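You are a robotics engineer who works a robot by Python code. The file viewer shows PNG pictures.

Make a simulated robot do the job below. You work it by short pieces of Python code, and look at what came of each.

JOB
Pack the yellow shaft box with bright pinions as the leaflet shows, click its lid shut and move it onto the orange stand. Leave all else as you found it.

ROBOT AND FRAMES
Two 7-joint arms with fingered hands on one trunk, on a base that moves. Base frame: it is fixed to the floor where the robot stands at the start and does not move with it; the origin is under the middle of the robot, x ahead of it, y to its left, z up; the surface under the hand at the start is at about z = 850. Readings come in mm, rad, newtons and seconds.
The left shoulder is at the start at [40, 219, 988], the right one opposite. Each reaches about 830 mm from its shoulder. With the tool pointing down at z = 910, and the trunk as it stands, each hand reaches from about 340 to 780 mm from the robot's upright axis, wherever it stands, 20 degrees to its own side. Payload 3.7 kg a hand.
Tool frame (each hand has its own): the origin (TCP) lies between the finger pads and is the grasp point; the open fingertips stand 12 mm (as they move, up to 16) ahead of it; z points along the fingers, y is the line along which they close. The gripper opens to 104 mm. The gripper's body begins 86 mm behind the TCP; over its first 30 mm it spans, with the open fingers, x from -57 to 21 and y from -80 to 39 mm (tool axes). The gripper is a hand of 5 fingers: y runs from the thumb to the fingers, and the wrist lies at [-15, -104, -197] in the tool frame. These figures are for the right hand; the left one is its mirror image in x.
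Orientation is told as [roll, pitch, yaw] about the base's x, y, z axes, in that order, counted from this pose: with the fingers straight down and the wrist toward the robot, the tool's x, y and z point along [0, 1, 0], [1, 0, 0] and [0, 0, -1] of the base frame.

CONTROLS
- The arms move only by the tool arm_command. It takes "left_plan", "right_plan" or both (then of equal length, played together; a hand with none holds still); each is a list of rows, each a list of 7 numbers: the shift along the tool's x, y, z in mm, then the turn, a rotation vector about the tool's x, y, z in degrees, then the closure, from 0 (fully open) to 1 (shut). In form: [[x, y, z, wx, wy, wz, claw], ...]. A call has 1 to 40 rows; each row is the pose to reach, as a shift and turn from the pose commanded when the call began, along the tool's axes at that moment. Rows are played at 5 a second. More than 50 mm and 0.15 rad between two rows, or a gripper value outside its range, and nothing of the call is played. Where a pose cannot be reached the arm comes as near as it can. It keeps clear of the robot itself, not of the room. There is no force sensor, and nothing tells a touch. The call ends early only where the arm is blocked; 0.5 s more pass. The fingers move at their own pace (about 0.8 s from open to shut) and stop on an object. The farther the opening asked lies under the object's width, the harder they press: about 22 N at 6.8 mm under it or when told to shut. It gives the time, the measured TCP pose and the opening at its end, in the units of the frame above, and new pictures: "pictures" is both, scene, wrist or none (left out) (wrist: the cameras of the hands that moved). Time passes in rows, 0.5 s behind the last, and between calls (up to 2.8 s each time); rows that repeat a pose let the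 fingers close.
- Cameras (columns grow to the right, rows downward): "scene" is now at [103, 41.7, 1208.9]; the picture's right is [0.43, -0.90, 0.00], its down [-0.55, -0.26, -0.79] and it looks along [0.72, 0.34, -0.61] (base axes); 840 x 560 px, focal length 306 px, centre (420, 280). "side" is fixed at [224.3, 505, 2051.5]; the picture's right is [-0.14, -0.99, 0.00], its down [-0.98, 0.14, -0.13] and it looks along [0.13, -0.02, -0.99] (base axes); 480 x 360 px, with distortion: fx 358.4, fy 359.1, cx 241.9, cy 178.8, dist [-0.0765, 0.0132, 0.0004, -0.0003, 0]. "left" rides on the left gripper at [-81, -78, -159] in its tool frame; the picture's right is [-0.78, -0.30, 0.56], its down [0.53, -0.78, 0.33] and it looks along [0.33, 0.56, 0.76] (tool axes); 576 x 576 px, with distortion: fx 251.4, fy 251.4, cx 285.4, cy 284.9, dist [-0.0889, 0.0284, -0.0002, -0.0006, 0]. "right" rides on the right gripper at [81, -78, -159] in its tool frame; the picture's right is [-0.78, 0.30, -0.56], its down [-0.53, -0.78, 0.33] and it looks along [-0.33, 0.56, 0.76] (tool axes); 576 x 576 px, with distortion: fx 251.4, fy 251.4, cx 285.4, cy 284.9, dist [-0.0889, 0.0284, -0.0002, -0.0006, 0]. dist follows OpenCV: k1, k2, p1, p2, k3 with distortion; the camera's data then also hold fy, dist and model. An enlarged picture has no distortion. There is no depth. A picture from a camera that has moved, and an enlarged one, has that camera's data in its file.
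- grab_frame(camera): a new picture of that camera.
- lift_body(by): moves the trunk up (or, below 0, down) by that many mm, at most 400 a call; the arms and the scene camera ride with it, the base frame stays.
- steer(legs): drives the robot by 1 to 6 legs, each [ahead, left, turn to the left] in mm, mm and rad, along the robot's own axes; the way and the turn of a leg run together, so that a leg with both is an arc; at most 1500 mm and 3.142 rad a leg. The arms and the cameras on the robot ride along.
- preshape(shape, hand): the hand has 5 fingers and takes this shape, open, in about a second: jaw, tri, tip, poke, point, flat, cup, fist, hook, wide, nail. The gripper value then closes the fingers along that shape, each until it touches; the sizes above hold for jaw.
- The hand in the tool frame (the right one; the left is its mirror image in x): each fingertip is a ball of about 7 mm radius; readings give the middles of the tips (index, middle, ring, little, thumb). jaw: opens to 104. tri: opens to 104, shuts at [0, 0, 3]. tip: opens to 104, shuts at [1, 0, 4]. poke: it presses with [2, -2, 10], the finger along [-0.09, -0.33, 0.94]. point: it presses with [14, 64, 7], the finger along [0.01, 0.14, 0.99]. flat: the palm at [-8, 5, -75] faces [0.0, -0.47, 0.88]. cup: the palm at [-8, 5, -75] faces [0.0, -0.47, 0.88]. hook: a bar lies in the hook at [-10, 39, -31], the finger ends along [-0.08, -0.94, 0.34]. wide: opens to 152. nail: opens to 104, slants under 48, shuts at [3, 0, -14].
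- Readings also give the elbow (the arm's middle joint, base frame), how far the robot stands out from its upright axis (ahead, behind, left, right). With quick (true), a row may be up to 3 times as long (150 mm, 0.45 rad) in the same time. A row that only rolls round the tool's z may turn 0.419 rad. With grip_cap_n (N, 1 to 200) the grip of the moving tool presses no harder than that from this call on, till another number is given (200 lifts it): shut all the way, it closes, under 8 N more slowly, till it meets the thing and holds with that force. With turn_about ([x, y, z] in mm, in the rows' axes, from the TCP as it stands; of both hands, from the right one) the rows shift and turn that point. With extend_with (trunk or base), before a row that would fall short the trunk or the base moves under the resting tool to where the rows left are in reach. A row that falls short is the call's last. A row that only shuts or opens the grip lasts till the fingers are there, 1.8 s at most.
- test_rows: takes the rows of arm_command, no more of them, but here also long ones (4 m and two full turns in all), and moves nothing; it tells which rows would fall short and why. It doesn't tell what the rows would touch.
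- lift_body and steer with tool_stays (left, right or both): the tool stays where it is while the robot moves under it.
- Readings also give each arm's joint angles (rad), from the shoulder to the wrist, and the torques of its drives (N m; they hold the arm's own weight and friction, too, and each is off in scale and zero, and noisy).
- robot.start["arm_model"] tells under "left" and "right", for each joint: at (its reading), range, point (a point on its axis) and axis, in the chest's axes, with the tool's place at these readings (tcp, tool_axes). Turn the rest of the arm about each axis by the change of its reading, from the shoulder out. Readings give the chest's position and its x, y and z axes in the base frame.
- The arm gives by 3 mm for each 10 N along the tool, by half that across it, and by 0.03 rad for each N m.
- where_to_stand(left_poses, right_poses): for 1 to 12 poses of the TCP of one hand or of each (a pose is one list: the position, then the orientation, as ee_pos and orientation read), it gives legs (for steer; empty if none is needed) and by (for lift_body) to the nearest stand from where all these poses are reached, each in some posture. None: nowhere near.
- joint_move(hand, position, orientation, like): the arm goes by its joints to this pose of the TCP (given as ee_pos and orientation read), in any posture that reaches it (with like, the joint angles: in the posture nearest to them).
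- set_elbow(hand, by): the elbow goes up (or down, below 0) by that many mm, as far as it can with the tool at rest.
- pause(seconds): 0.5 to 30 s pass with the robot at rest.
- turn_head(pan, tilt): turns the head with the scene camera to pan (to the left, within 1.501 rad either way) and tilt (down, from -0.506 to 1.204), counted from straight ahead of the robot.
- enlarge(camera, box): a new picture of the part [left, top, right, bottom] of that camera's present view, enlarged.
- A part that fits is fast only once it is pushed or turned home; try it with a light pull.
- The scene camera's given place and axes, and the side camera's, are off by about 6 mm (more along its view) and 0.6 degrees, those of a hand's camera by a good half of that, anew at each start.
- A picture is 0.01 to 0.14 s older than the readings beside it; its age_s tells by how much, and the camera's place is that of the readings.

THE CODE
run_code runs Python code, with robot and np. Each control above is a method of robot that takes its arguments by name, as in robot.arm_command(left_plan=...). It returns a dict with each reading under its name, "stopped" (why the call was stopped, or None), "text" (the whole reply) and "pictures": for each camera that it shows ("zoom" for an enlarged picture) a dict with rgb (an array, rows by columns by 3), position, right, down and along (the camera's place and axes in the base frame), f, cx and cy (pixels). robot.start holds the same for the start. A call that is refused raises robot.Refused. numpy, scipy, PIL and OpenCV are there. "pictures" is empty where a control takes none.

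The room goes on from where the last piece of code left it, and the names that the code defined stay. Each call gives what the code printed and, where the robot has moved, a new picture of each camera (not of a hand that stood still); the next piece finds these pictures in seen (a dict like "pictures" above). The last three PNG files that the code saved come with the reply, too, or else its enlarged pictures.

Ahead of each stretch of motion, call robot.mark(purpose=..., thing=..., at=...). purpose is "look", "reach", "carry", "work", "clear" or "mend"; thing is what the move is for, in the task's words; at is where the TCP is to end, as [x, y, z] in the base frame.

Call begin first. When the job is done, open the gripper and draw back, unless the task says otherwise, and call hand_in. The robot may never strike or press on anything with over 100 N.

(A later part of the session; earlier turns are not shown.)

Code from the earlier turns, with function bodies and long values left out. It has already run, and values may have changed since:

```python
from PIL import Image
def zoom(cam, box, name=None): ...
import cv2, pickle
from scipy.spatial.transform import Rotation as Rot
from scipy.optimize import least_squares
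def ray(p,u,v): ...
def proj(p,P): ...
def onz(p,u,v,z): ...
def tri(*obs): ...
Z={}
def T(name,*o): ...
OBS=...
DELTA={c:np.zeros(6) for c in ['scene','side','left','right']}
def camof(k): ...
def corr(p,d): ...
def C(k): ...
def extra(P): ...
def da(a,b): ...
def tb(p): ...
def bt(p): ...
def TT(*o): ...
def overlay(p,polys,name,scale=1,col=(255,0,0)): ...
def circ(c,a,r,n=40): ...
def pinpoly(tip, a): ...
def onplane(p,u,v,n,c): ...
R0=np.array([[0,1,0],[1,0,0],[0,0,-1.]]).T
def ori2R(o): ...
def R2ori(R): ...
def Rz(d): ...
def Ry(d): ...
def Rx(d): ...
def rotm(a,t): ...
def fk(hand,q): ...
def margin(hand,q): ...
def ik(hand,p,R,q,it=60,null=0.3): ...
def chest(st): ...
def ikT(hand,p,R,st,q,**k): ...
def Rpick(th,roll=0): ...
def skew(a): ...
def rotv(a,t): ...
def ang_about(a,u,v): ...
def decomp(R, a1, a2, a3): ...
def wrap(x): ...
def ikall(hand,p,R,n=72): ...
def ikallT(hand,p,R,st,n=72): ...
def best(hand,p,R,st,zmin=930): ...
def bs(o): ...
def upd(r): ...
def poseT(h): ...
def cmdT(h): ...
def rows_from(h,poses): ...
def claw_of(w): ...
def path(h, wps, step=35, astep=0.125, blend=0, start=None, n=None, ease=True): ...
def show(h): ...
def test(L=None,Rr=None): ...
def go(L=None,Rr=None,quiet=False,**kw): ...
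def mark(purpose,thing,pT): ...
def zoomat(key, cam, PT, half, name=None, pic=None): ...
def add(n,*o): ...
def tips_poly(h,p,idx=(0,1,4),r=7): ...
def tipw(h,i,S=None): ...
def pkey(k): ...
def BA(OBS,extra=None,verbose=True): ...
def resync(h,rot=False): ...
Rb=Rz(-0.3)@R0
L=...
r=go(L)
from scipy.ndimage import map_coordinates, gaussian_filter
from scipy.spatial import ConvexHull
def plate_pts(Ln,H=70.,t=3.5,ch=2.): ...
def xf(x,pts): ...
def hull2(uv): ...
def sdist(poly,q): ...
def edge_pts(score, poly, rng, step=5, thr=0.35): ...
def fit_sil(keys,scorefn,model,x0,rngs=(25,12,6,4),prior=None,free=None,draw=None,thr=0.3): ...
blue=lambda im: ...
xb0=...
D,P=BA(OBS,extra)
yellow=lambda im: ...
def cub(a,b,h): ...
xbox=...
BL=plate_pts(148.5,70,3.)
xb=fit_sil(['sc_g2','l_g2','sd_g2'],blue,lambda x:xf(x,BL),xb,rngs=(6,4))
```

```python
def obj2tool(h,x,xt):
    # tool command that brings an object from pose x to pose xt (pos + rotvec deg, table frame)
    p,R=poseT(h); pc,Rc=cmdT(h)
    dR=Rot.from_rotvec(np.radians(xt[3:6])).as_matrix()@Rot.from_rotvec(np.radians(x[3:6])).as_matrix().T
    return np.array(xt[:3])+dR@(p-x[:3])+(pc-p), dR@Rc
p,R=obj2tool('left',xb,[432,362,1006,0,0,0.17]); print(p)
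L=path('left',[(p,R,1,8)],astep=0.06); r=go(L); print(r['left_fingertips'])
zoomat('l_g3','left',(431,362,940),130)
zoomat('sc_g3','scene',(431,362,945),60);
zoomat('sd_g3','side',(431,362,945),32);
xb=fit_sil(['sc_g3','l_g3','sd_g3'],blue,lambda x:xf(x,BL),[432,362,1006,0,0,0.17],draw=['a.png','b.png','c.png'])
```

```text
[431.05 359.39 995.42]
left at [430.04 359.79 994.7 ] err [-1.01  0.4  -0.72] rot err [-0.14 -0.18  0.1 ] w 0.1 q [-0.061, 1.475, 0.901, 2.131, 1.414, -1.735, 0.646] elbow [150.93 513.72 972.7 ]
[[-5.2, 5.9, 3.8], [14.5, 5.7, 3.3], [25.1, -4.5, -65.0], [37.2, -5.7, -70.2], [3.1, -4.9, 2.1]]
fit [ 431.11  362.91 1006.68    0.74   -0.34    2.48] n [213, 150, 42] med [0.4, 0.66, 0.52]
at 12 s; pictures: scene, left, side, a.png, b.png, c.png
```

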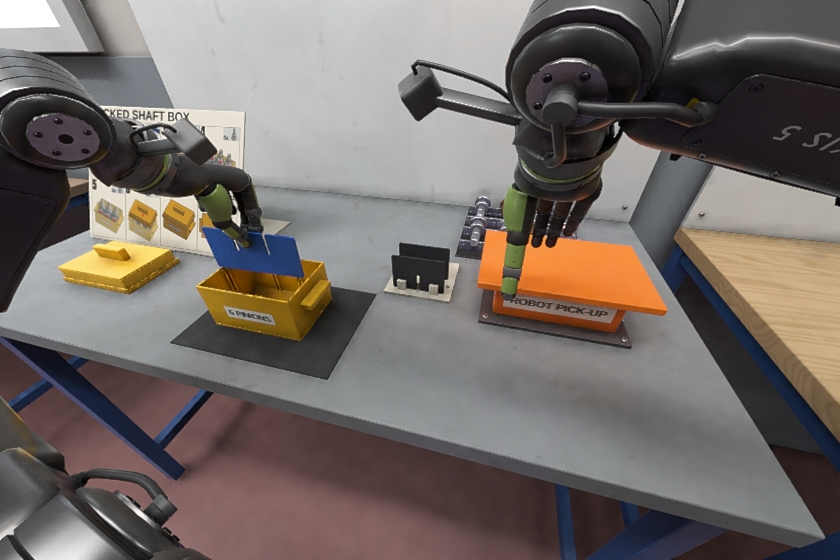

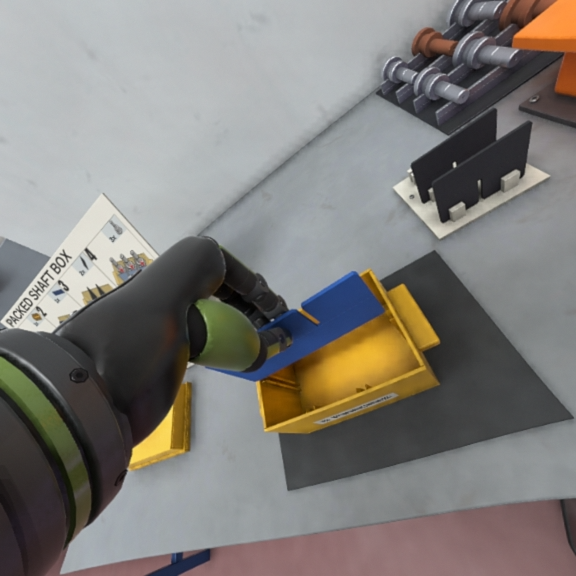

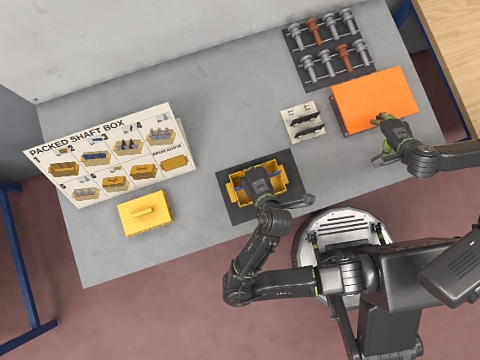

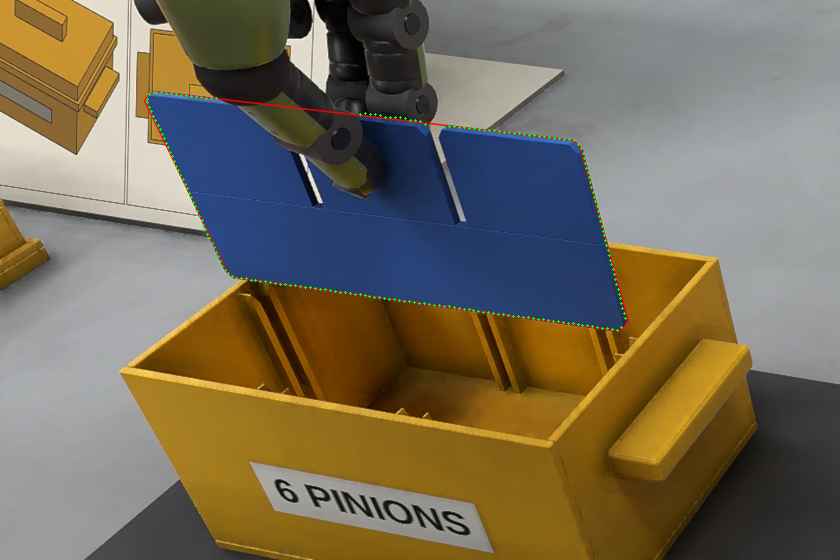

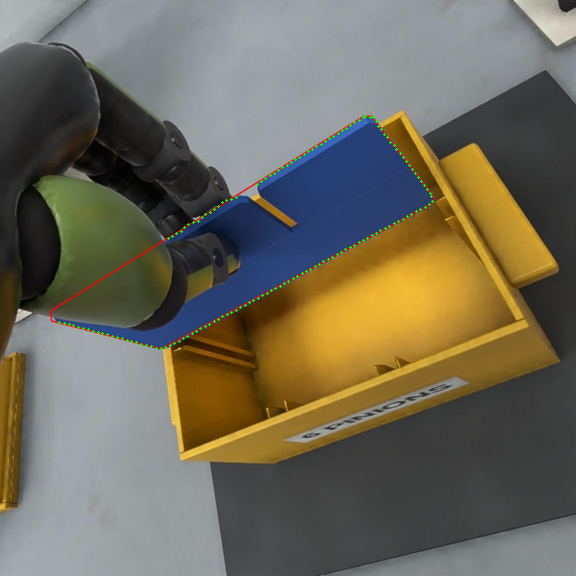

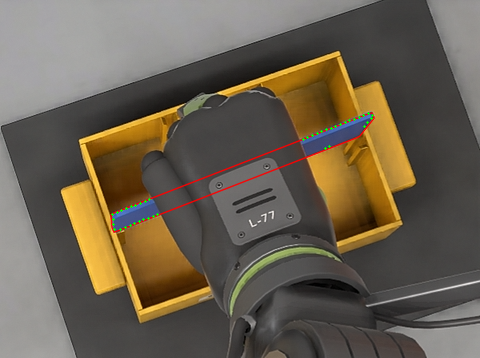

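```python
p1,R1=obj2tool('left',xb,[431.9,362,1005,0,0,0.17])
L=path('left',[(p1,R1,1,8)],n=1)+[(p1-[0,0,z],R1,1) for z in (2,7,13,19)]
r=go(L); print(r['left_fingertips'])
zoomat('l_g4','left',(431,362,930),130)
zoomat('sc_g4','scene',(431,362,935),55);
zoomat('sd_g4','side',(431,362,935),32);
xb=fit_sil(['sc_g4','l_g4','sd_g4'],blue,lambda x:xf(x,BL),[432,362,986,0,0,0.17],rngs=(12,6,4))
for k,n in zip(['sc_g4','l_g4','sd_g4'],'abc'): Image.fromarray(Z[k]['rgb']).save(n+'.png')
```

```text
left at [430.5  357.97 974.  ] err [-1.13 -0.4  -0.79] rot err [-0.33  0.21 -0.18] w 0.1 q [-0.072, 1.41, 0.885, 2.15, 1.401, -1.716, 0.599] elbow [148.37 515.73 950.8 ]
[[-5.0, 4.6, 3.6], [8.0, 5.7, 2.8], [25.1, -4.5, -65.0], [37.2, -5.7, -70.2], [2.5, -6.3, 1.8]]
fit [431.6  359.35 986.74   0.78   0.63  -0.6 ] n [193, 121, 38] med [0.31, 0.75, 0.63]
at 14 s; pictures: scene, left, side, a.png, b.png, c.png
```

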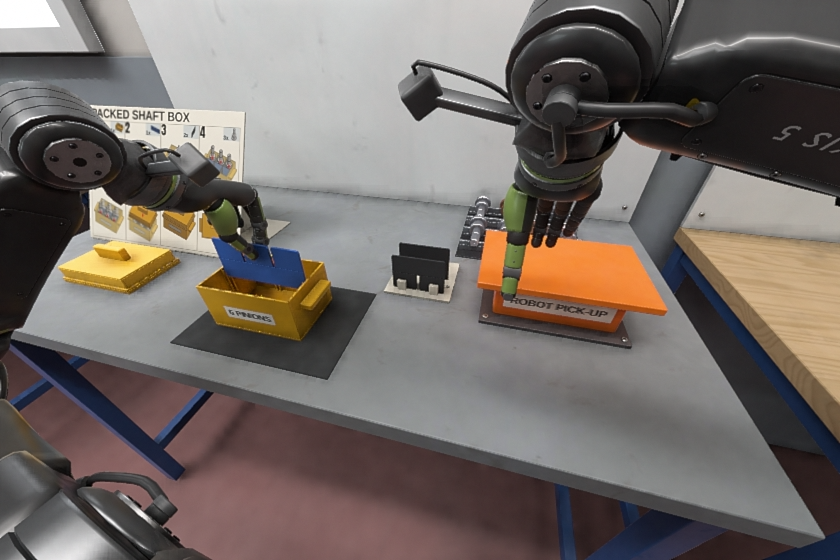

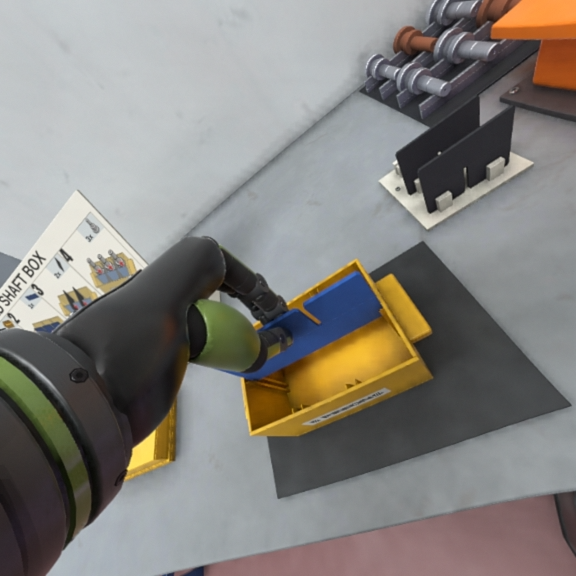

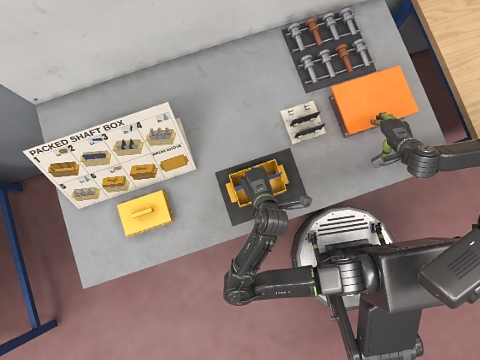

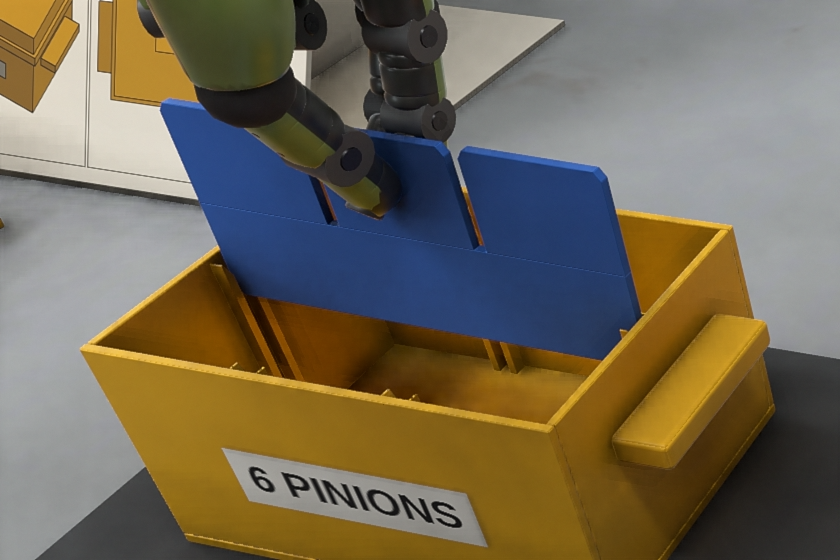

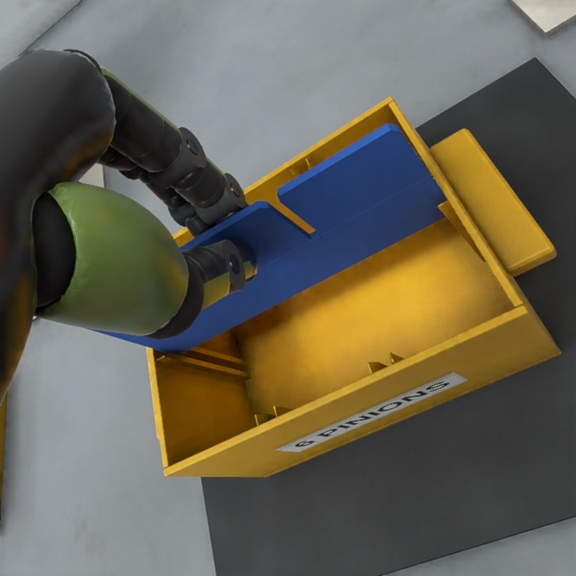

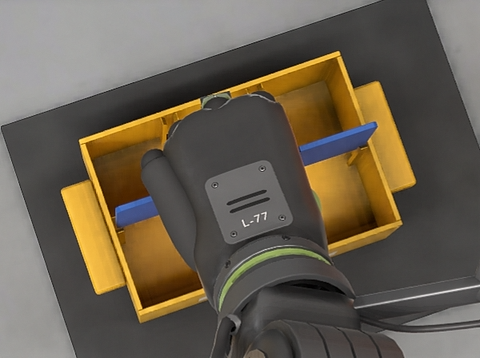

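```python
p1,R1=obj2tool('left',xb,[431.9,361.2,975,0.1,0.3,0.0])
L=path('left',[(p1,R1,1,10),(p1-[0,0,49.7],R1,1,10)])
r=go(L); print(r['left_fingertips'])
zoomat('l_g5','left',(431,362,920),150,'a.png')
zoomat('sc_g5','scene',(431,362,915),55,'b.png');
```

```text
left at [431.52 358.49 915.7 ] err [-0.51 -1.57  2.34] rot err [ 0.31 -0.37  0.02] w 0.1 q [-0.197, 1.232, 0.909, 2.255, 1.257, -1.665, 0.562] elbow [130.89 507.36 897.8 ]
[[-5.0, 4.6, 3.6], [6.7, 4.8, 2.7], [25.1, -4.5, -65.0], [37.2, -5.7, -70.2], [2.7, -7.4, 1.3]]
at 16 s; pictures: scene, left, side, a.png, b.png
```

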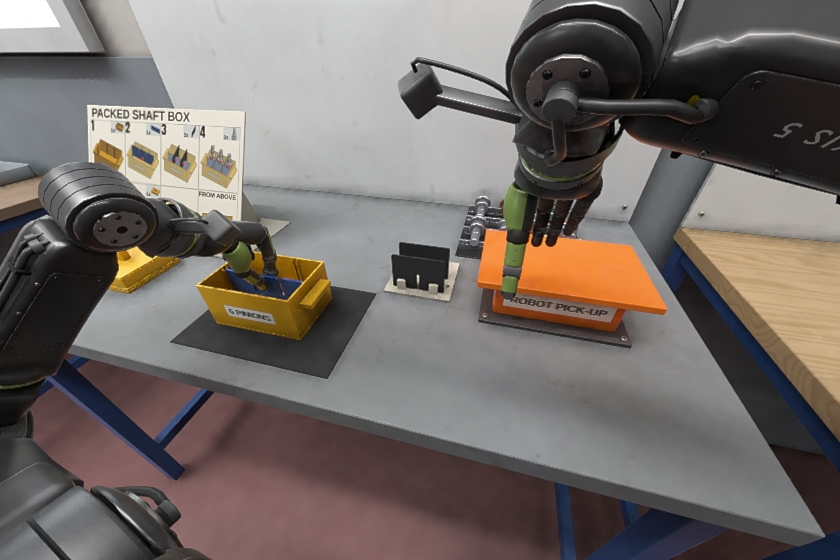

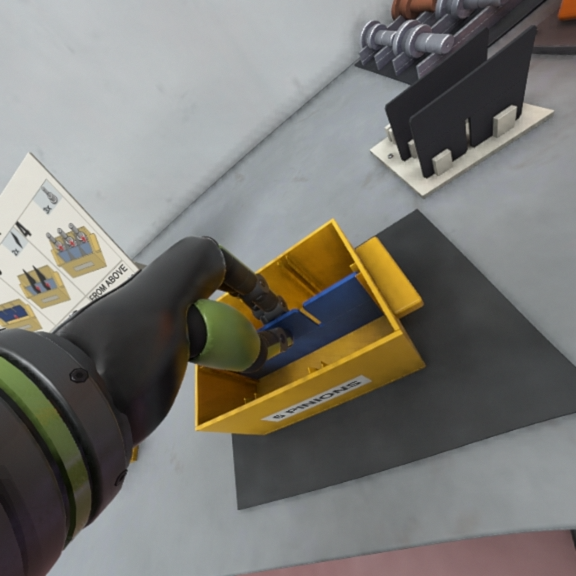

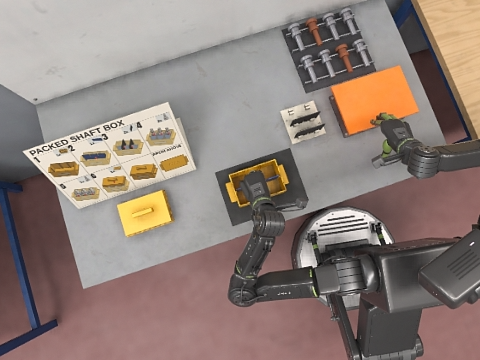

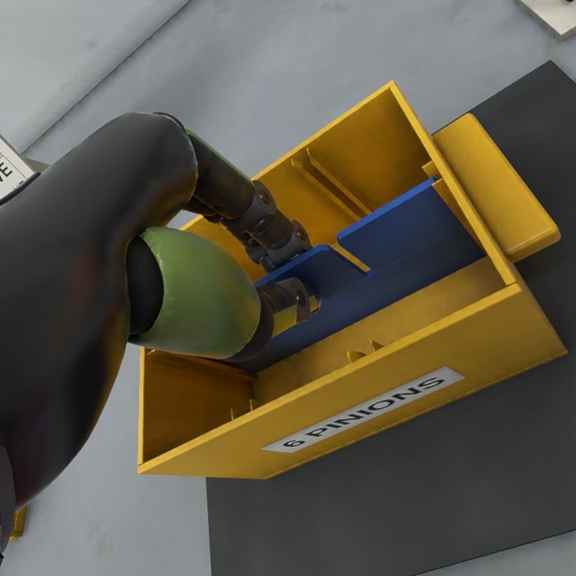

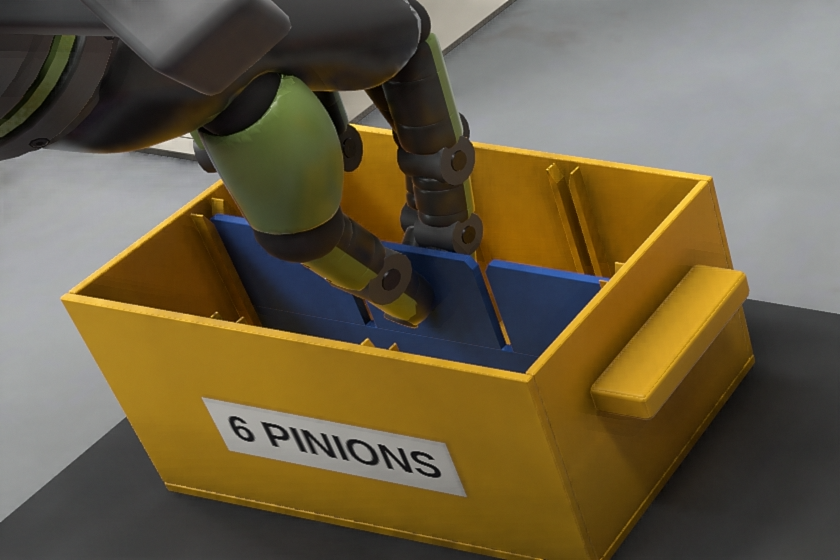

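```python
p,R=cmdT('left')
mark('clear','blue divider',p+[0,0,50])
L=[(p+[0,0,1.5],R,claw_of(8)),(p+[0,0,2.5],R,claw_of(16))]
L+=path('left',[(p+[0,0,25],R,claw_of(20),14)],start=L[-1],ease=False)
r=go(L,quiet=True)
Rk=Rz(-0.33)@Ry(-4)@R0
mark('reach','black divider',(542.6,159,917))
L=path('left',[(p+[2,-3,62],R,claw_of(22),22),((538,168,972),Rk,None,38),((542.6,159,945),Rk,None,15)],blend=0.9)
r=go(L); print(r['left_fingertips'])
zoomat('l_k1','left',(545,140,915),120,'a.png')
zoomat('sc_g6','scene',(431,362,915),55,'b.png');
```

```text
left at [543.5  158.36 943.4 ] err [ 0.9  -0.64 -1.6 ] rot err [0.   0.1  0.13] w 22.4 q [-0.585, 2.281, 0.81, 1.953, 1.473, -1.103, 1.203] elbow [ 252.7   410.01 1163.7 ]
[[-9.4, 17.6, 4.3], [8.8, 18.0, 4.7], [25.2, -6.7, -57.0], [36.7, -8.2, -61.7], [-0.3, -18.5, 3.6]]
at 20 s; pictures: scene, left, side, a.png, b.png
```

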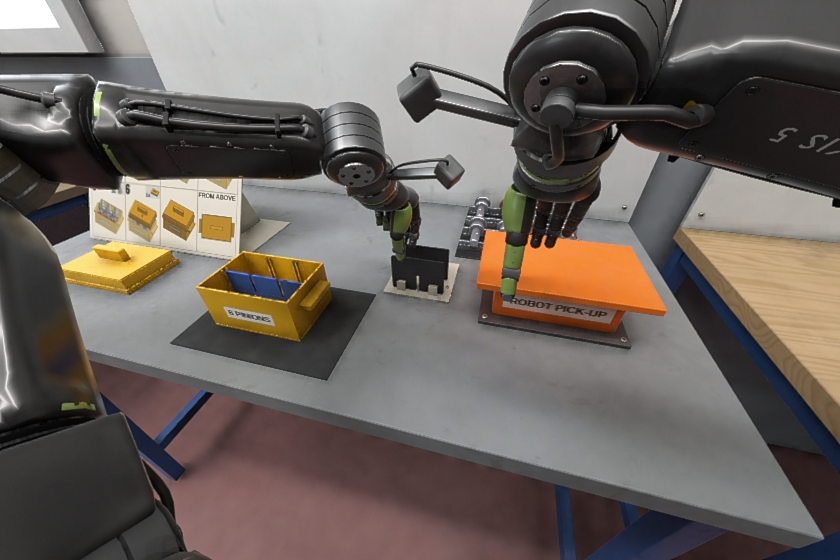

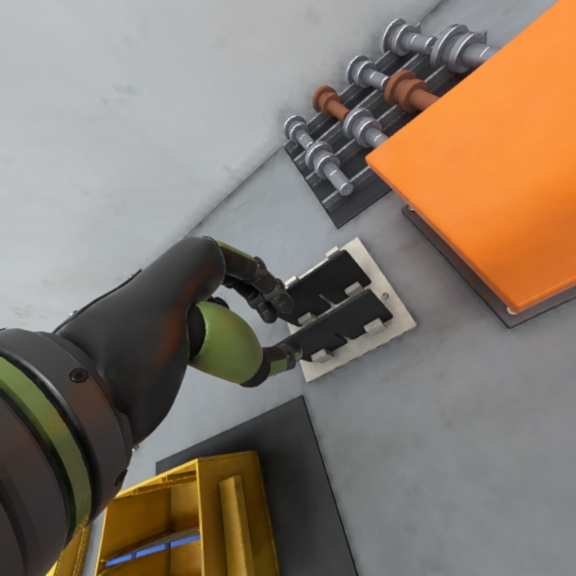

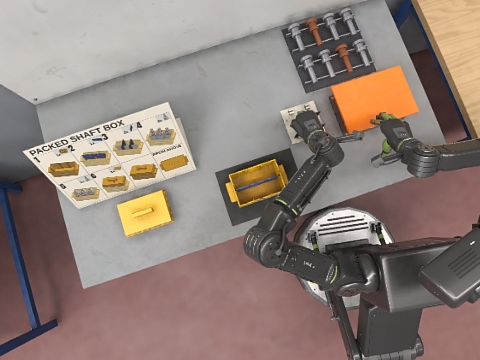

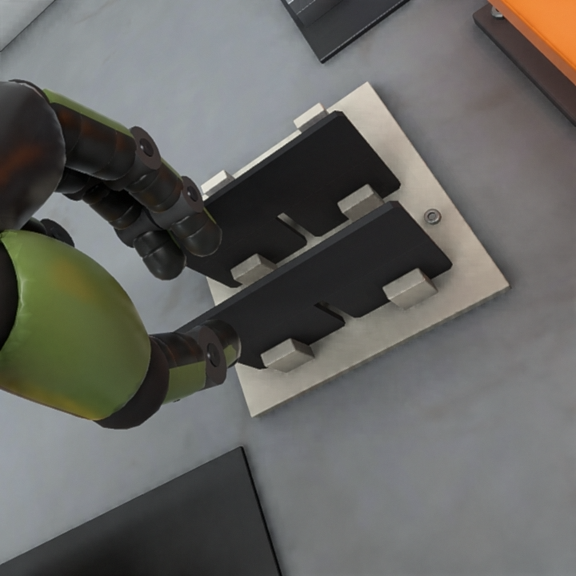

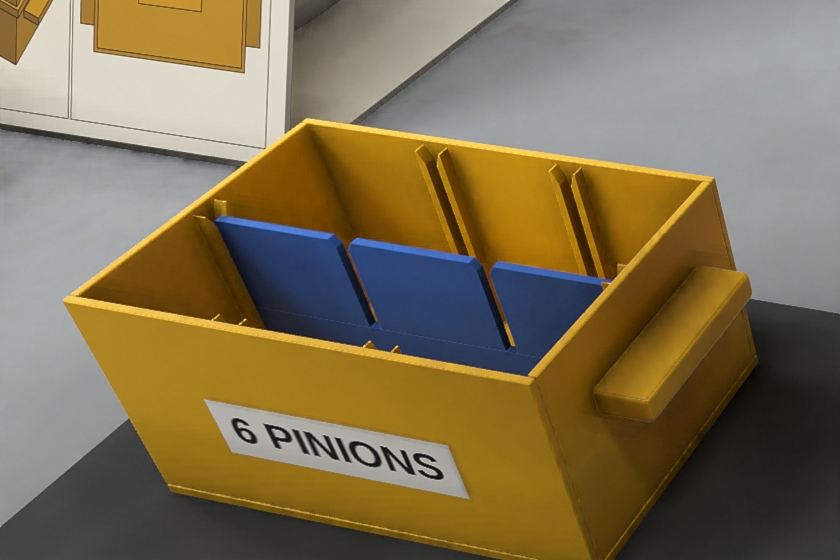

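```python
zoomat('sd_g6','side',(431,362,915),30,'a.png')
xbox2=fit_sil(['sc_g6','sd_g6'],yellow,lambda x:xf(x,cub(*x[6:9])),xbox,rngs=(8,4,3),free=[0,1,5])
xbox1=fit_sil(['sc_box','sd_b1'],yellow,lambda x:xf(x,cub(*x[6:9])),xbox,rngs=(8,4,3),free=[0,1,5])
for u,v in [(336,233),(355,238),(474,256),(498,262)]: print(bt(onz(C('sc_g6'),u,v,926.5)))
dark=lambda im: np.clip((95-im.mean(-1))/45,0,1)*np.clip((25-(im.max(-1)-im.min(-1)))/10,0,1)
print('k1R',bt(onz(C('l_k1'),393,202,925.9)),bt(P['k1R']),'scrR',bt(onz(C('l_k1'),432,216,857.4)),bt(P['scrR']))
print('k1 bottom',TT(('sc_div',160,418),('l_div',261,472),('r_div',108,388)),TT(('sc_div',457,464),('l_div',456,306),('r_div',376,504),('l_k1',453,268)))
print('slot',TT(('sc_div',299,354),('l_div',341,347),('r_div',252,400),('l_k1',315,305)),TT(('sc_div',312,356),('l_div',347,342),('r_div',263,405),('l_k1',324,302)))
```

```text
fit [432.48 362.68 931.87   0.     0.    -0.08 105.09 156.24  80.05] n [322, 75] med [0.18, 0.59]
fit [432.22 362.66 931.87   0.     0.     0.16 105.09 156.24  80.05] n [358, 75] med [0.19, 0.32]
[434.61 391.52 926.5 ]
[433.71 383.81 926.5 ]
[434.3  341.15 926.5 ]
[433.34 331.99 926.5 ]
k1R [543.05  90.72 925.9 ] [542.39  90.29 926.01] scrR [564.6   85.81 857.4 ] [564.26  84.82 857.44]
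k1 bottom (array([543.89, 186.19, 855.1 ]), array([0.2 , 1.53, 1.36])) (array([541.86,  89.31, 855.96]), array([1.07, 0.68, 0.85, 1.48]))
slot (array([541.78, 139.18, 890.76]), array([0.55, 0.64, 0.3 , 0.84])) (array([542.09, 135.67, 889.94]), array([0.88, 0.85, 0.4 , 1.29]))
at 20 s; pictures: a.png
```

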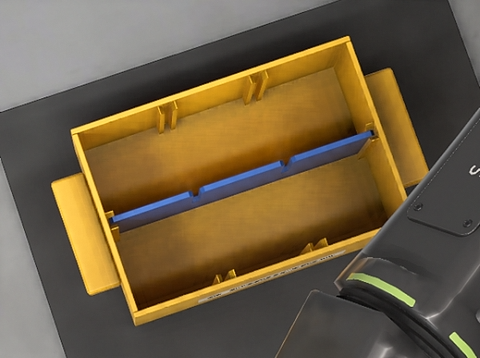

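```python
L=path('left',[((542.4,159.5,917.5),Rk,claw_of(17),10)])
L+=[(L[-1][0],Rk,1.0)]
r=go(L,grip_cap_n=9); print(r['left_fingertips'])
pg,Rg=poseT('left')
xk=np.array([542.6,137.2,925.9,0,0,-0.33])
GR=[336.7,387.8]
pt,Rt=obj2tool('left',xk,[432.1,GR[0],1008,0,0,-90]); print(pt)
mark('carry','black divider',pt-[0,0,82])
p,R=cmdT('left')
Rm=Rz(-12)@R
L=path('left',[(p+[0,0,30],R,1,14),(p+[0,0,85],Rz(-4)@R,1,28),(p+[-20,30,106],Rm,1,30),(pt+[3,-6,16],Rt,1,38),(pt,Rt,1,12)],blend=0.9)
print(len(L)); test(L)
```

```text
left at [543.29 157.79 917.6 ] err [ 0.89 -1.71  0.1 ] rot err [0.   0.1  0.13] w 0.0 q [-0.62, 2.272, 0.777, 1.995, 1.398, -1.065, 1.269] elbow [ 258.49  409.92 1158.  ]
[[-8.2, 3.7, 5.4], [9.2, 4.7, 2.6], [24.6, -6.3, -56.9], [35.7, -7.5, -63.7], [0.5, -9.2, 2.8]]
[451.81 337.84 999.6 ]
19
every row is in reach
left fingertips at the last pose, as now bent (base frame): [[374.0, 410.0, 994.0], [391.0, 413.0, 996.0], [403.0, 432.0, 1055.0], [414.0, 435.0, 1062.0], [379.0, 425.0, 995.0]]
at 22 s; pictures: scene, left, side
```

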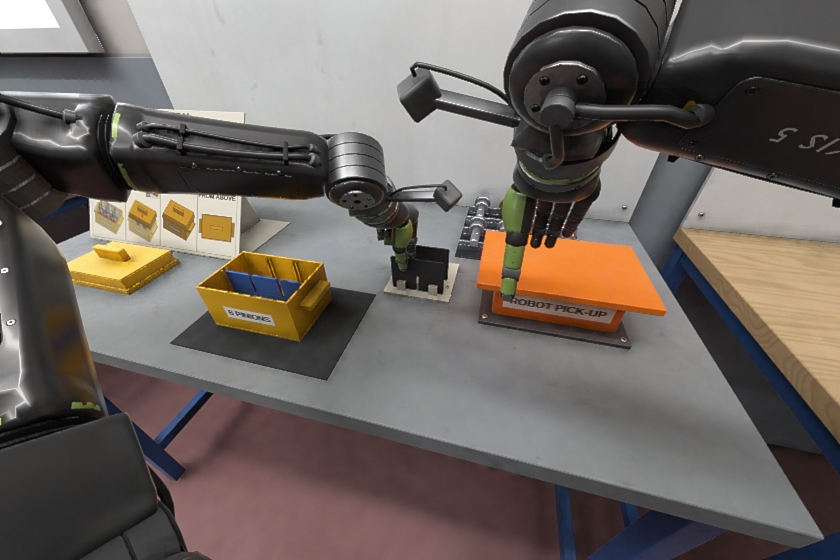

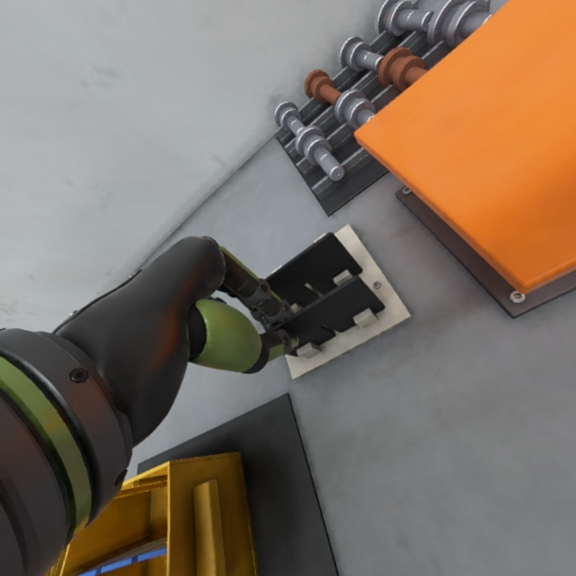

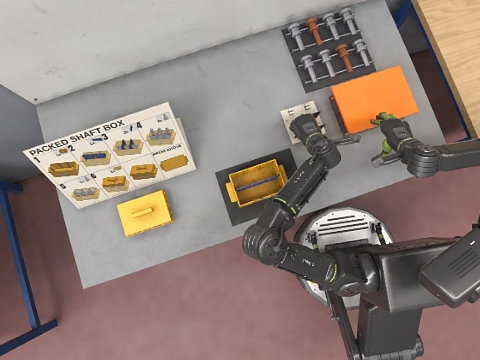

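```python
L=path('left',[(p+[0,0,30],R,1,14),(p+[0,0,82],R,1,28),(p+[-5,45,98],Rz(-10)@R,1,30),(pt+[3,-6,14],Rt,1,38),(pt,Rt,1,12)],blend=0.9)
r=go(L); print(r['left_fingertips'])
zoomat('l_k2','left',(431,345,940),130,'a.png')
zoomat('sc_k2','scene',(431,355,945),60,'b.png');
zoomat('sd_k2','side',(431,355,945),30,'c.png');
```

```text
left at [451.78 338.75 999.6 ] err [-0.03  0.91  0.  ] rot err [ 0.05  0.23 -0.06] w 0.0 q [-0.59, 1.852, 0.997, 1.356, 2.44, -1.756, -1.136] elbow [ 205.12  489.33 1066.6 ]
[[-8.3, 4.9, 5.2], [8.8, 6.3, 4.0], [24.5, -5.4, -65.2], [37.0, -5.9, -70.9], [0.2, -8.9, 3.0]]
at 27 s; pictures: scene, left, side, a.png, b.png, c.png
```

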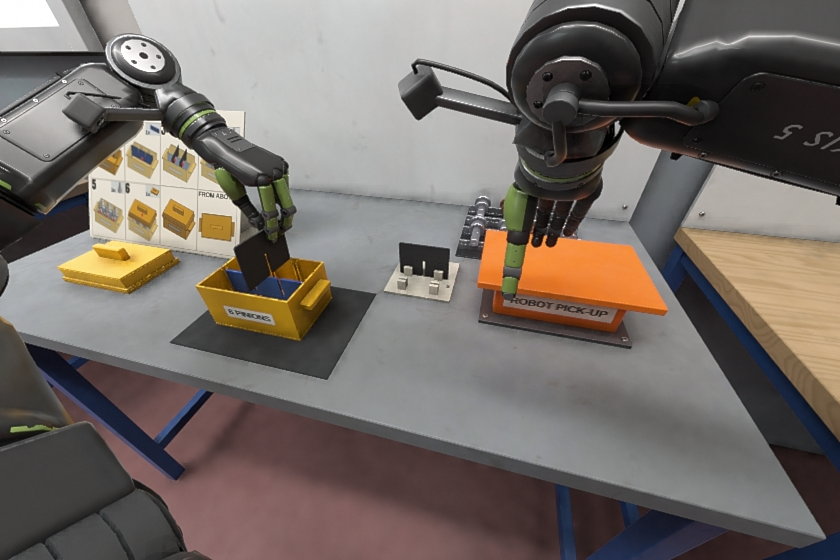

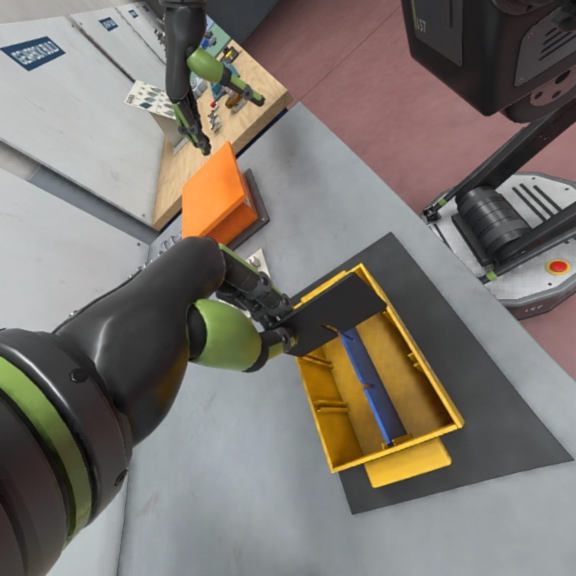

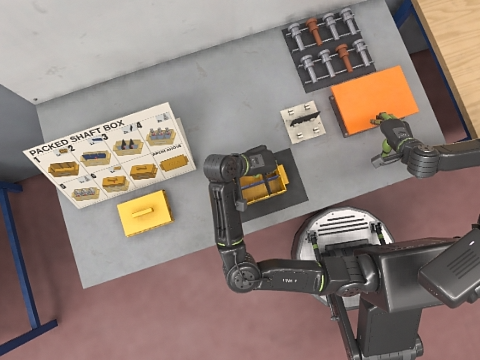

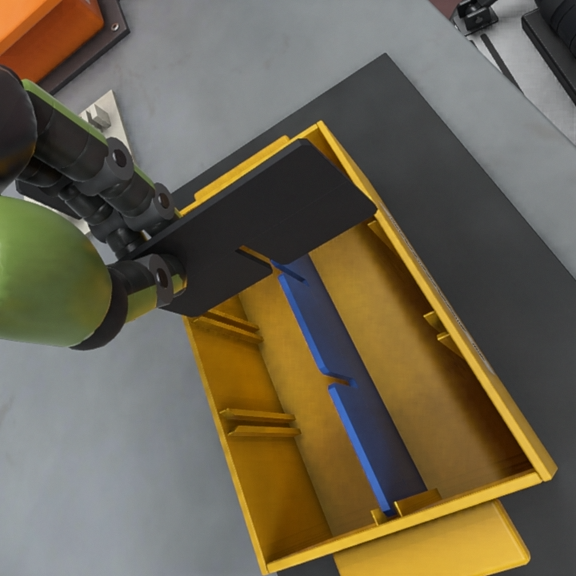

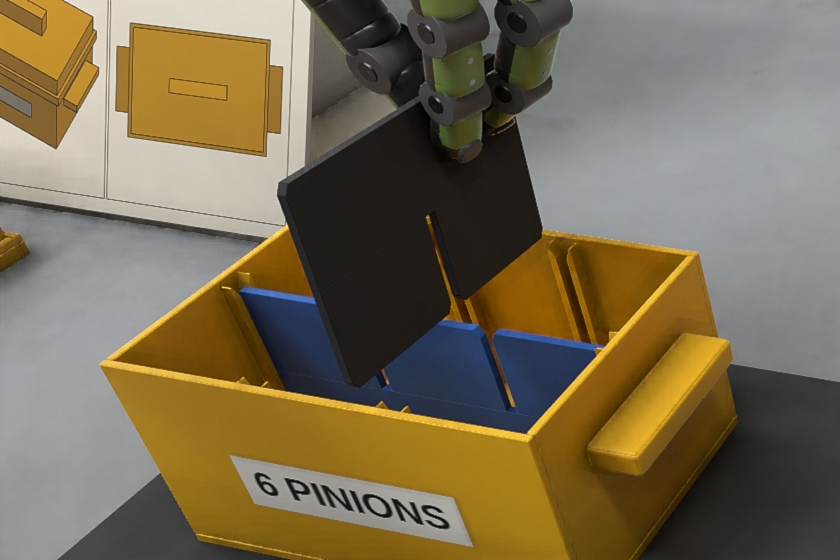

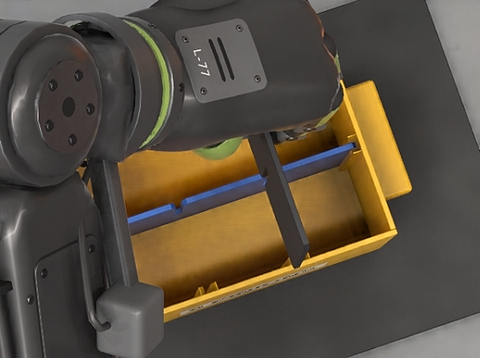

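```python
Z['l_k2b']=zoom('left',[320,320,576,576],'a.png')
Z['l_k2c']=zoom('left',[170,130,300,260],'b.png')
Z['l_k2d']=zoom('left',[380,0,576,196],'c.png')
```

```text
at 27 s; pictures: a.png, b.png, c.png
```

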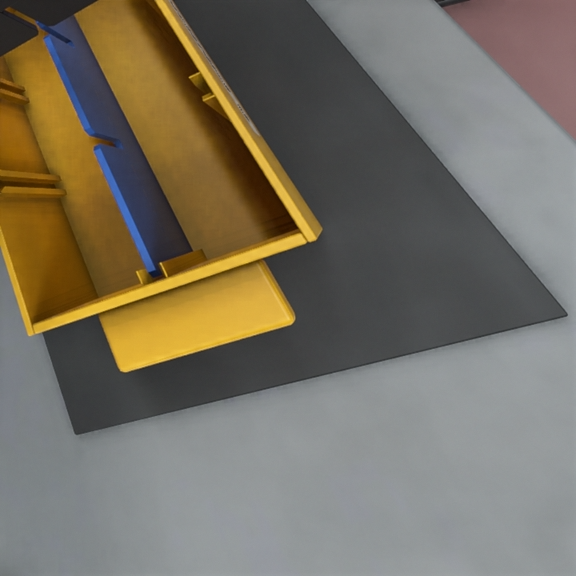

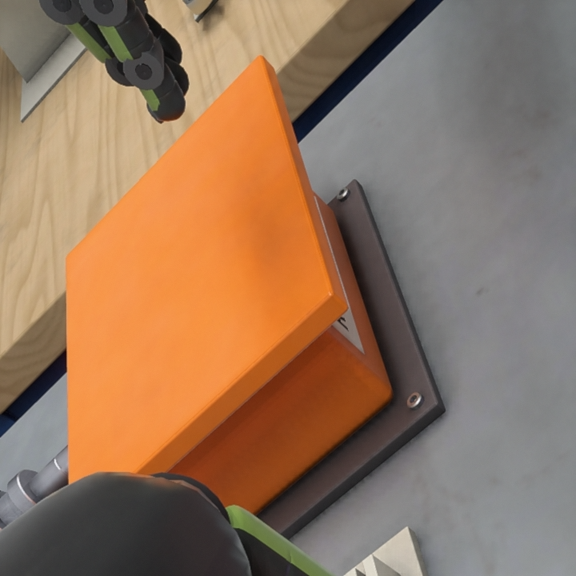

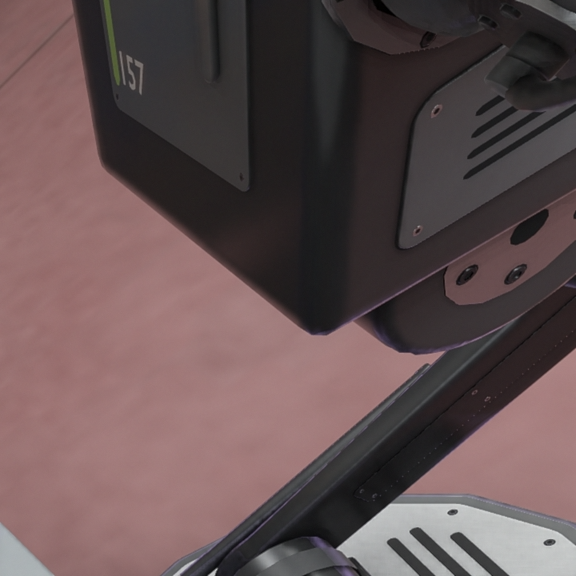

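```python
add('matNR',('l_k2',385,53)); add('matNL',('l_k2b',567,315)); add('matFL',('l_k2b',75,434),('sd_box',60,129),('sd_g2',1,125))
add('sscrN',('l_k2',115,27),('l_k2c',414,400)); add('sscrNR',('l_k2c',342,194),('sc_stand',637,476)); add('stNR',('l_k2c',261,56)); add('stFR',('l_k2c',66,259)); add('baseR',('l_k2c',407,527),('l_k2',111,90),('l_k1',510,286))
add('baseL',('l_k1',252,417)); add('scrR',('l_k1',432,216)); add('matFR',('l_k1',242,447))
add('cNL',('l_k2',546,481),('l_k2b',310,241),('sc_k2',100,364)); add('cNR',('l_k2',320,122),('sc_k2',529,442),('sd_k2',389,231)); add('cFL',('l_k2',266,575),('l_k2b',30,335))
OBS['cFL'].append(('sd_g6',71,131))
D,P=BA(OBS,extra); DELTA.update(D)
for n in ['bNL','bNR','bFR','bFL','cNL','cNR','cFL','k2L','k2R']: print(n,bt(P[n]))
xbox=fit_sil(['l_k2','sc_k2','sd_g6','sc_g6'],yellow,lambda x:xf(x,cub(*x[6:9])),xbox2,rngs=(6,4,3),free=[0,1,2,5,6,7])
BK=plate_pts(97.3,70,3.)
print(TT(('l_k2',302,139),('sc_k2',281,184),('sd_k2',297,268)),TT(('l_k2',377,211),('sc_k2',351,385)))
xk=fit_sil(['l_k2','sc_k2','sd_k2'],dark,lambda x:xf(x,BK),[432,337,1008,0,0,-90],rngs=(25,15,8,4),draw=['a.png','b.png','c.png'])
print(Rot.from_matrix(Rot.from_rotvec(np.radians(xk[3:])).as_matrix()@Rz(90)).as_rotvec()*57.3)
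for u,v in [(320,334),(102,166),(410,353)]:
    print([onplane(C('l_k2d'),u,v,[1,0,0],x) for x in (80,100,120)])
```

```text
scene [-0.65 -8.36 -0.57] [0.37, 0.19, 0.58]
side [ 3.64 -0.45  0.47] [0.07, -0.06, 0.2]
left [ 4.66  2.03 -4.46] [0.02, 0.3, 0.43]
right [-0.71  2.88 -4.  ] [-0.26, -0.15, 0.14]
rms 1.2333723622393518 [('Lt1', 'l_f', [-2.0, 3.9]), ('stFL', 'l_pin', [-0.6, 4.1]), ('cNR', 'sd_k2', [4.4, -0.1])]
Li1 [-0.07 -0.59 -0.06]; Lm1 [ 0.56 -0.41  0.  ]; Lt1 [ 1.52 -1.16 -2.78]; Ri0 [0.2  0.25 0.06]; Rm0 [ 0.24 -0.09  0.28]; Rr0 [ 0.33 -0.03  0.37]; 
bNL [379.59 438.02 932.92]
bNR [380.01 281.83 932.92]
bFR [483.76 282.59 933.08]
bFL [483.33 438.05 933.02]
cNL [381.19 438.22 932.91]
cNR [381.12 283.63 931.75]
cFL [483.52 438.2  931.13]
k2L [587.25 182.89 925.78]
k2R [586.72  89.07 925.91]
fit [431.93 360.44 933.13   0.     0.    -0.   104.13 155.52  80.05] n [133, 194, 33, 325] med [0.44, 0.21, 0.91, 0.32]
(array([ 380.48,  341.57, 1012.48]), array([3.22, 4.62, 7.56])) (array([380.24, 341.07, 942.73]), array([0.32, 0.32]))
fit [ 431.28  338.47 1009.72   -1.46    2.99  -89.99] n [99, 129, 39] med [1.35, 0.46, 1.32]
[ 0.97  2.84 -0.01]
[array([ 80.  , 109.42, 802.46]), array([100.  , 147.62, 837.15]), array([120.  , 185.81, 871.83])]
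[array([  80.  , -191.25,  799.25]), array([ 100.  , -123.11,  834.25]), array([120.  , -54.97, 869.26])]
[array([ 80.  , 180.2 , 828.11]), array([100.  , 211.35, 860.24]), array([120.  , 242.5 , 892.37])]
at 27 s; pictures: a.png, b.png, c.png
```

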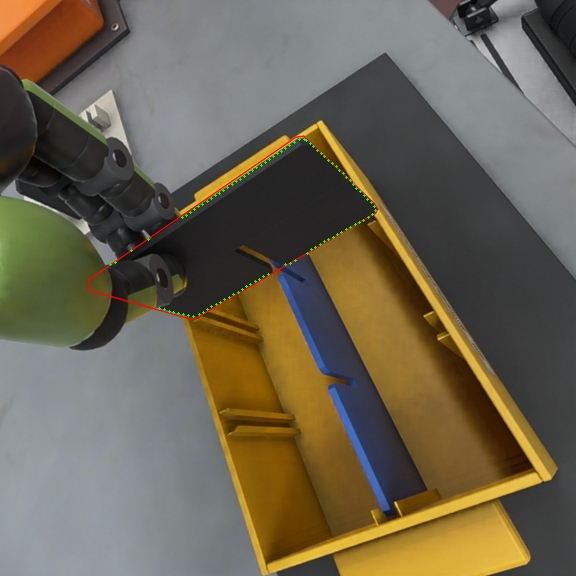

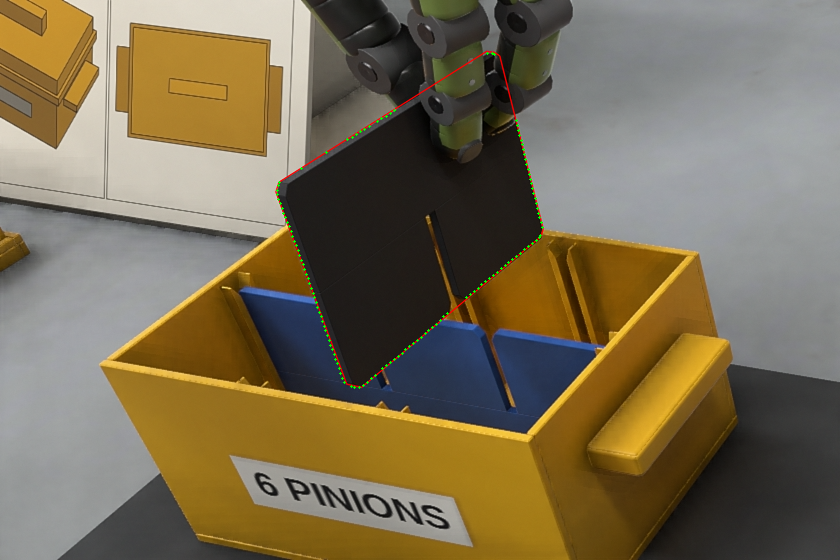

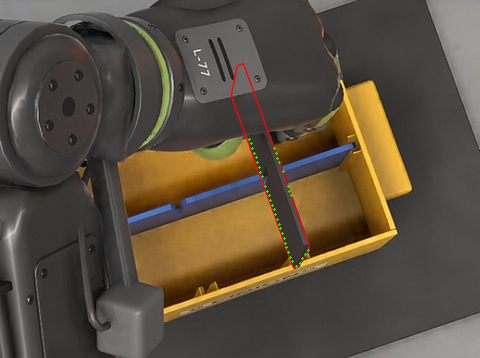

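```python
dark=lambda im: np.clip((135-im.mean(-1))/60,0,1)*np.clip((45-(im.max(-1)-im.min(-1)))/25,0,1)
xk=fit_sil(['l_k2','sc_k2','sd_k2'],dark,lambda x:xf(x,plate_pts(x[6],70,3.)),np.r_[xk[:6],97.3],rngs=(8,5,4,3),draw=['a.png','b.png','c.png'])
def tilt(x,yaw=0): return Rot.from_matrix(Rot.from_rotvec(np.radians(x[3:6])).as_matrix()@Rz(-yaw)).as_rotvec()*57.3
print(tilt(xk,-90))
for n,bx in (('a.png',(130,100,430,350)),('c.png',(210,100,360,290))):
    im=Image.open(n).crop(bx); im.resize((im.width*3,im.height*3),Image.BICUBIC).save(n)
for u,v in [(220,412),(228,434),(194,319),(423,316),(437,337),(368,225)]: print(bt(onz(C('l_k2'),u,v,929.5)))
for u,v in [(324,373),(329,388),(279,276)]: print(bt(onz(C('l_k2'),u,v,926.5)))
```

```text
fit [ 430.83  338.13 1009.78   -1.22    2.88  -90.32   96.72] n [70, 122, 48] med [0.39, 0.3, 0.39]
[ 1.06  2.61 -0.34]
[481.73 380.83 929.5 ]
[481.3  390.05 929.5 ]
[479.75 337.93 929.5 ]
[387.22 380.83 929.5 ]
[386.88 389.34 929.5 ]
[386.91 339.02 929.5 ]
[432.5  383.62 926.5 ]
[433.2 389.4 926.5]
[432.79 338.46 926.5 ]
at 27 s; pictures: b.png, a.png, c.png
```

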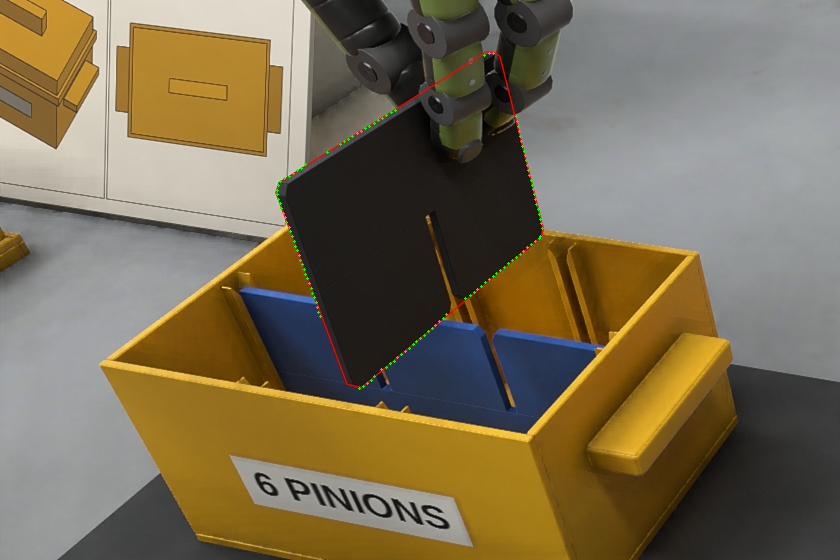

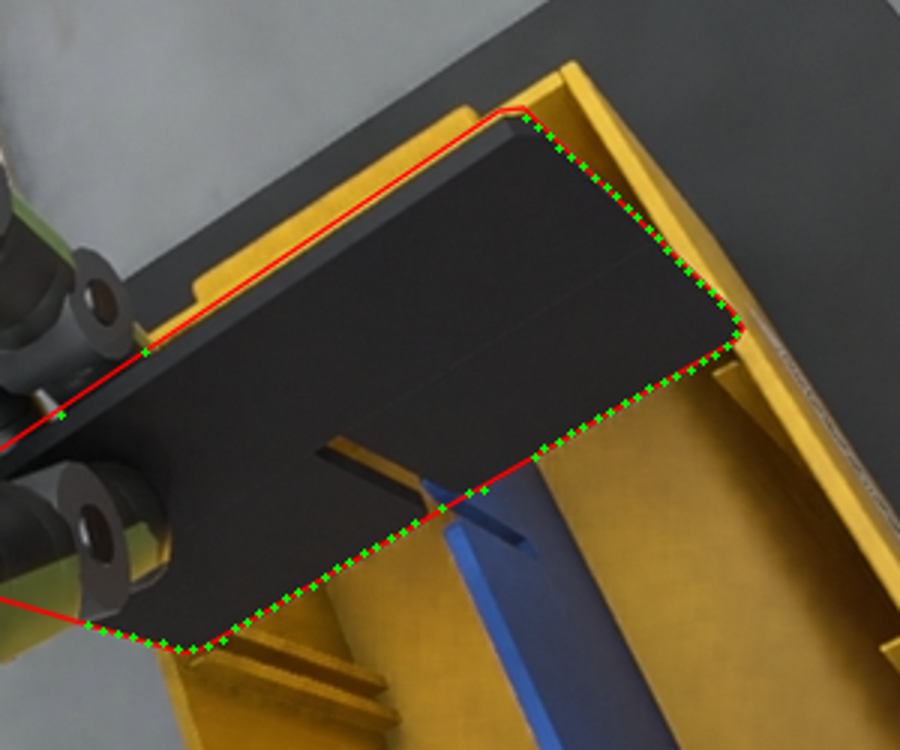

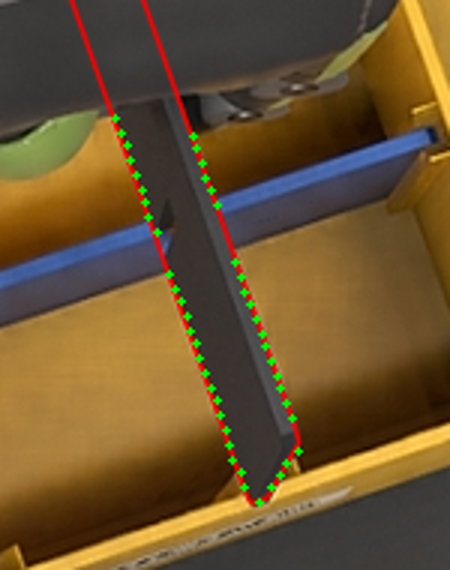

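```python
p1,R1=obj2tool('left',xk,[431.9,335.0,1005.5,0,0,-90])
r=go(path('left',[(p1,R1,1,8)],n=2)); print(r['left_fingertips'])
def shots(tag,PT,hl=130,hs=60,hd=30,hand='left'):
    k={'left':'l','right':'r'}[hand]
    zoomat(k+'_'+tag,hand,PT,hl); zoomat('sc_'+tag,'scene',PT,hs); zoomat('sd_'+tag,'side',PT,hd); return [k+'_'+tag,'sc_'+tag,'sd_'+tag]
def save(keys):
    for k,n in zip(keys,'abc'): Image.fromarray(Z[k]['rgb']).save(n+'.png')
ks=shots('k3',(431,350,940),100,55,28)
BK=plate_pts(97,70,3.)
xk=fit_sil(ks,dark,lambda x:xf(x,BK),[431.9,335,1005.5,0,0,-90],rngs=(10,6,4,3)); print(tilt(xk,-90))
xbx=fit_sil(ks,yellow,lambda x:xf(x,cub(*x[6:9])),xbox,rngs=(6,4,3),free=[0,1,5])
save(ks)
```

```text
left at [453.54 334.64 995.4 ] err [ 0.23 -0.01 -0.87] rot err [-0.15  0.26  0.26] w 0.0 q [-0.578, 1.815, 1.002, 1.4, 2.426, -1.709, -1.138] elbow [ 197.85  495.5  1059.9 ]
[[-8.3, 4.9, 5.2], [8.5, 4.7, 4.0], [24.4, -4.0, -66.1], [37.3, -5.1, -71.9], [0.2, -8.9, 3.0]]
fit [ 432.33  335.71 1004.37   -0.43   -1.28  -90.07] n [126, 115, 41] med [0.34, 0.37, 1.18]
[-1.09 -0.54 -0.07]
fit [431.77 360.22 933.13   0.     0.    -0.16 104.13 155.52  80.05] n [155, 199, 27] med [0.38, 0.36, 0.73]
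at 28 s; pictures: scene, left, side, a.png, b.png, c.png
```

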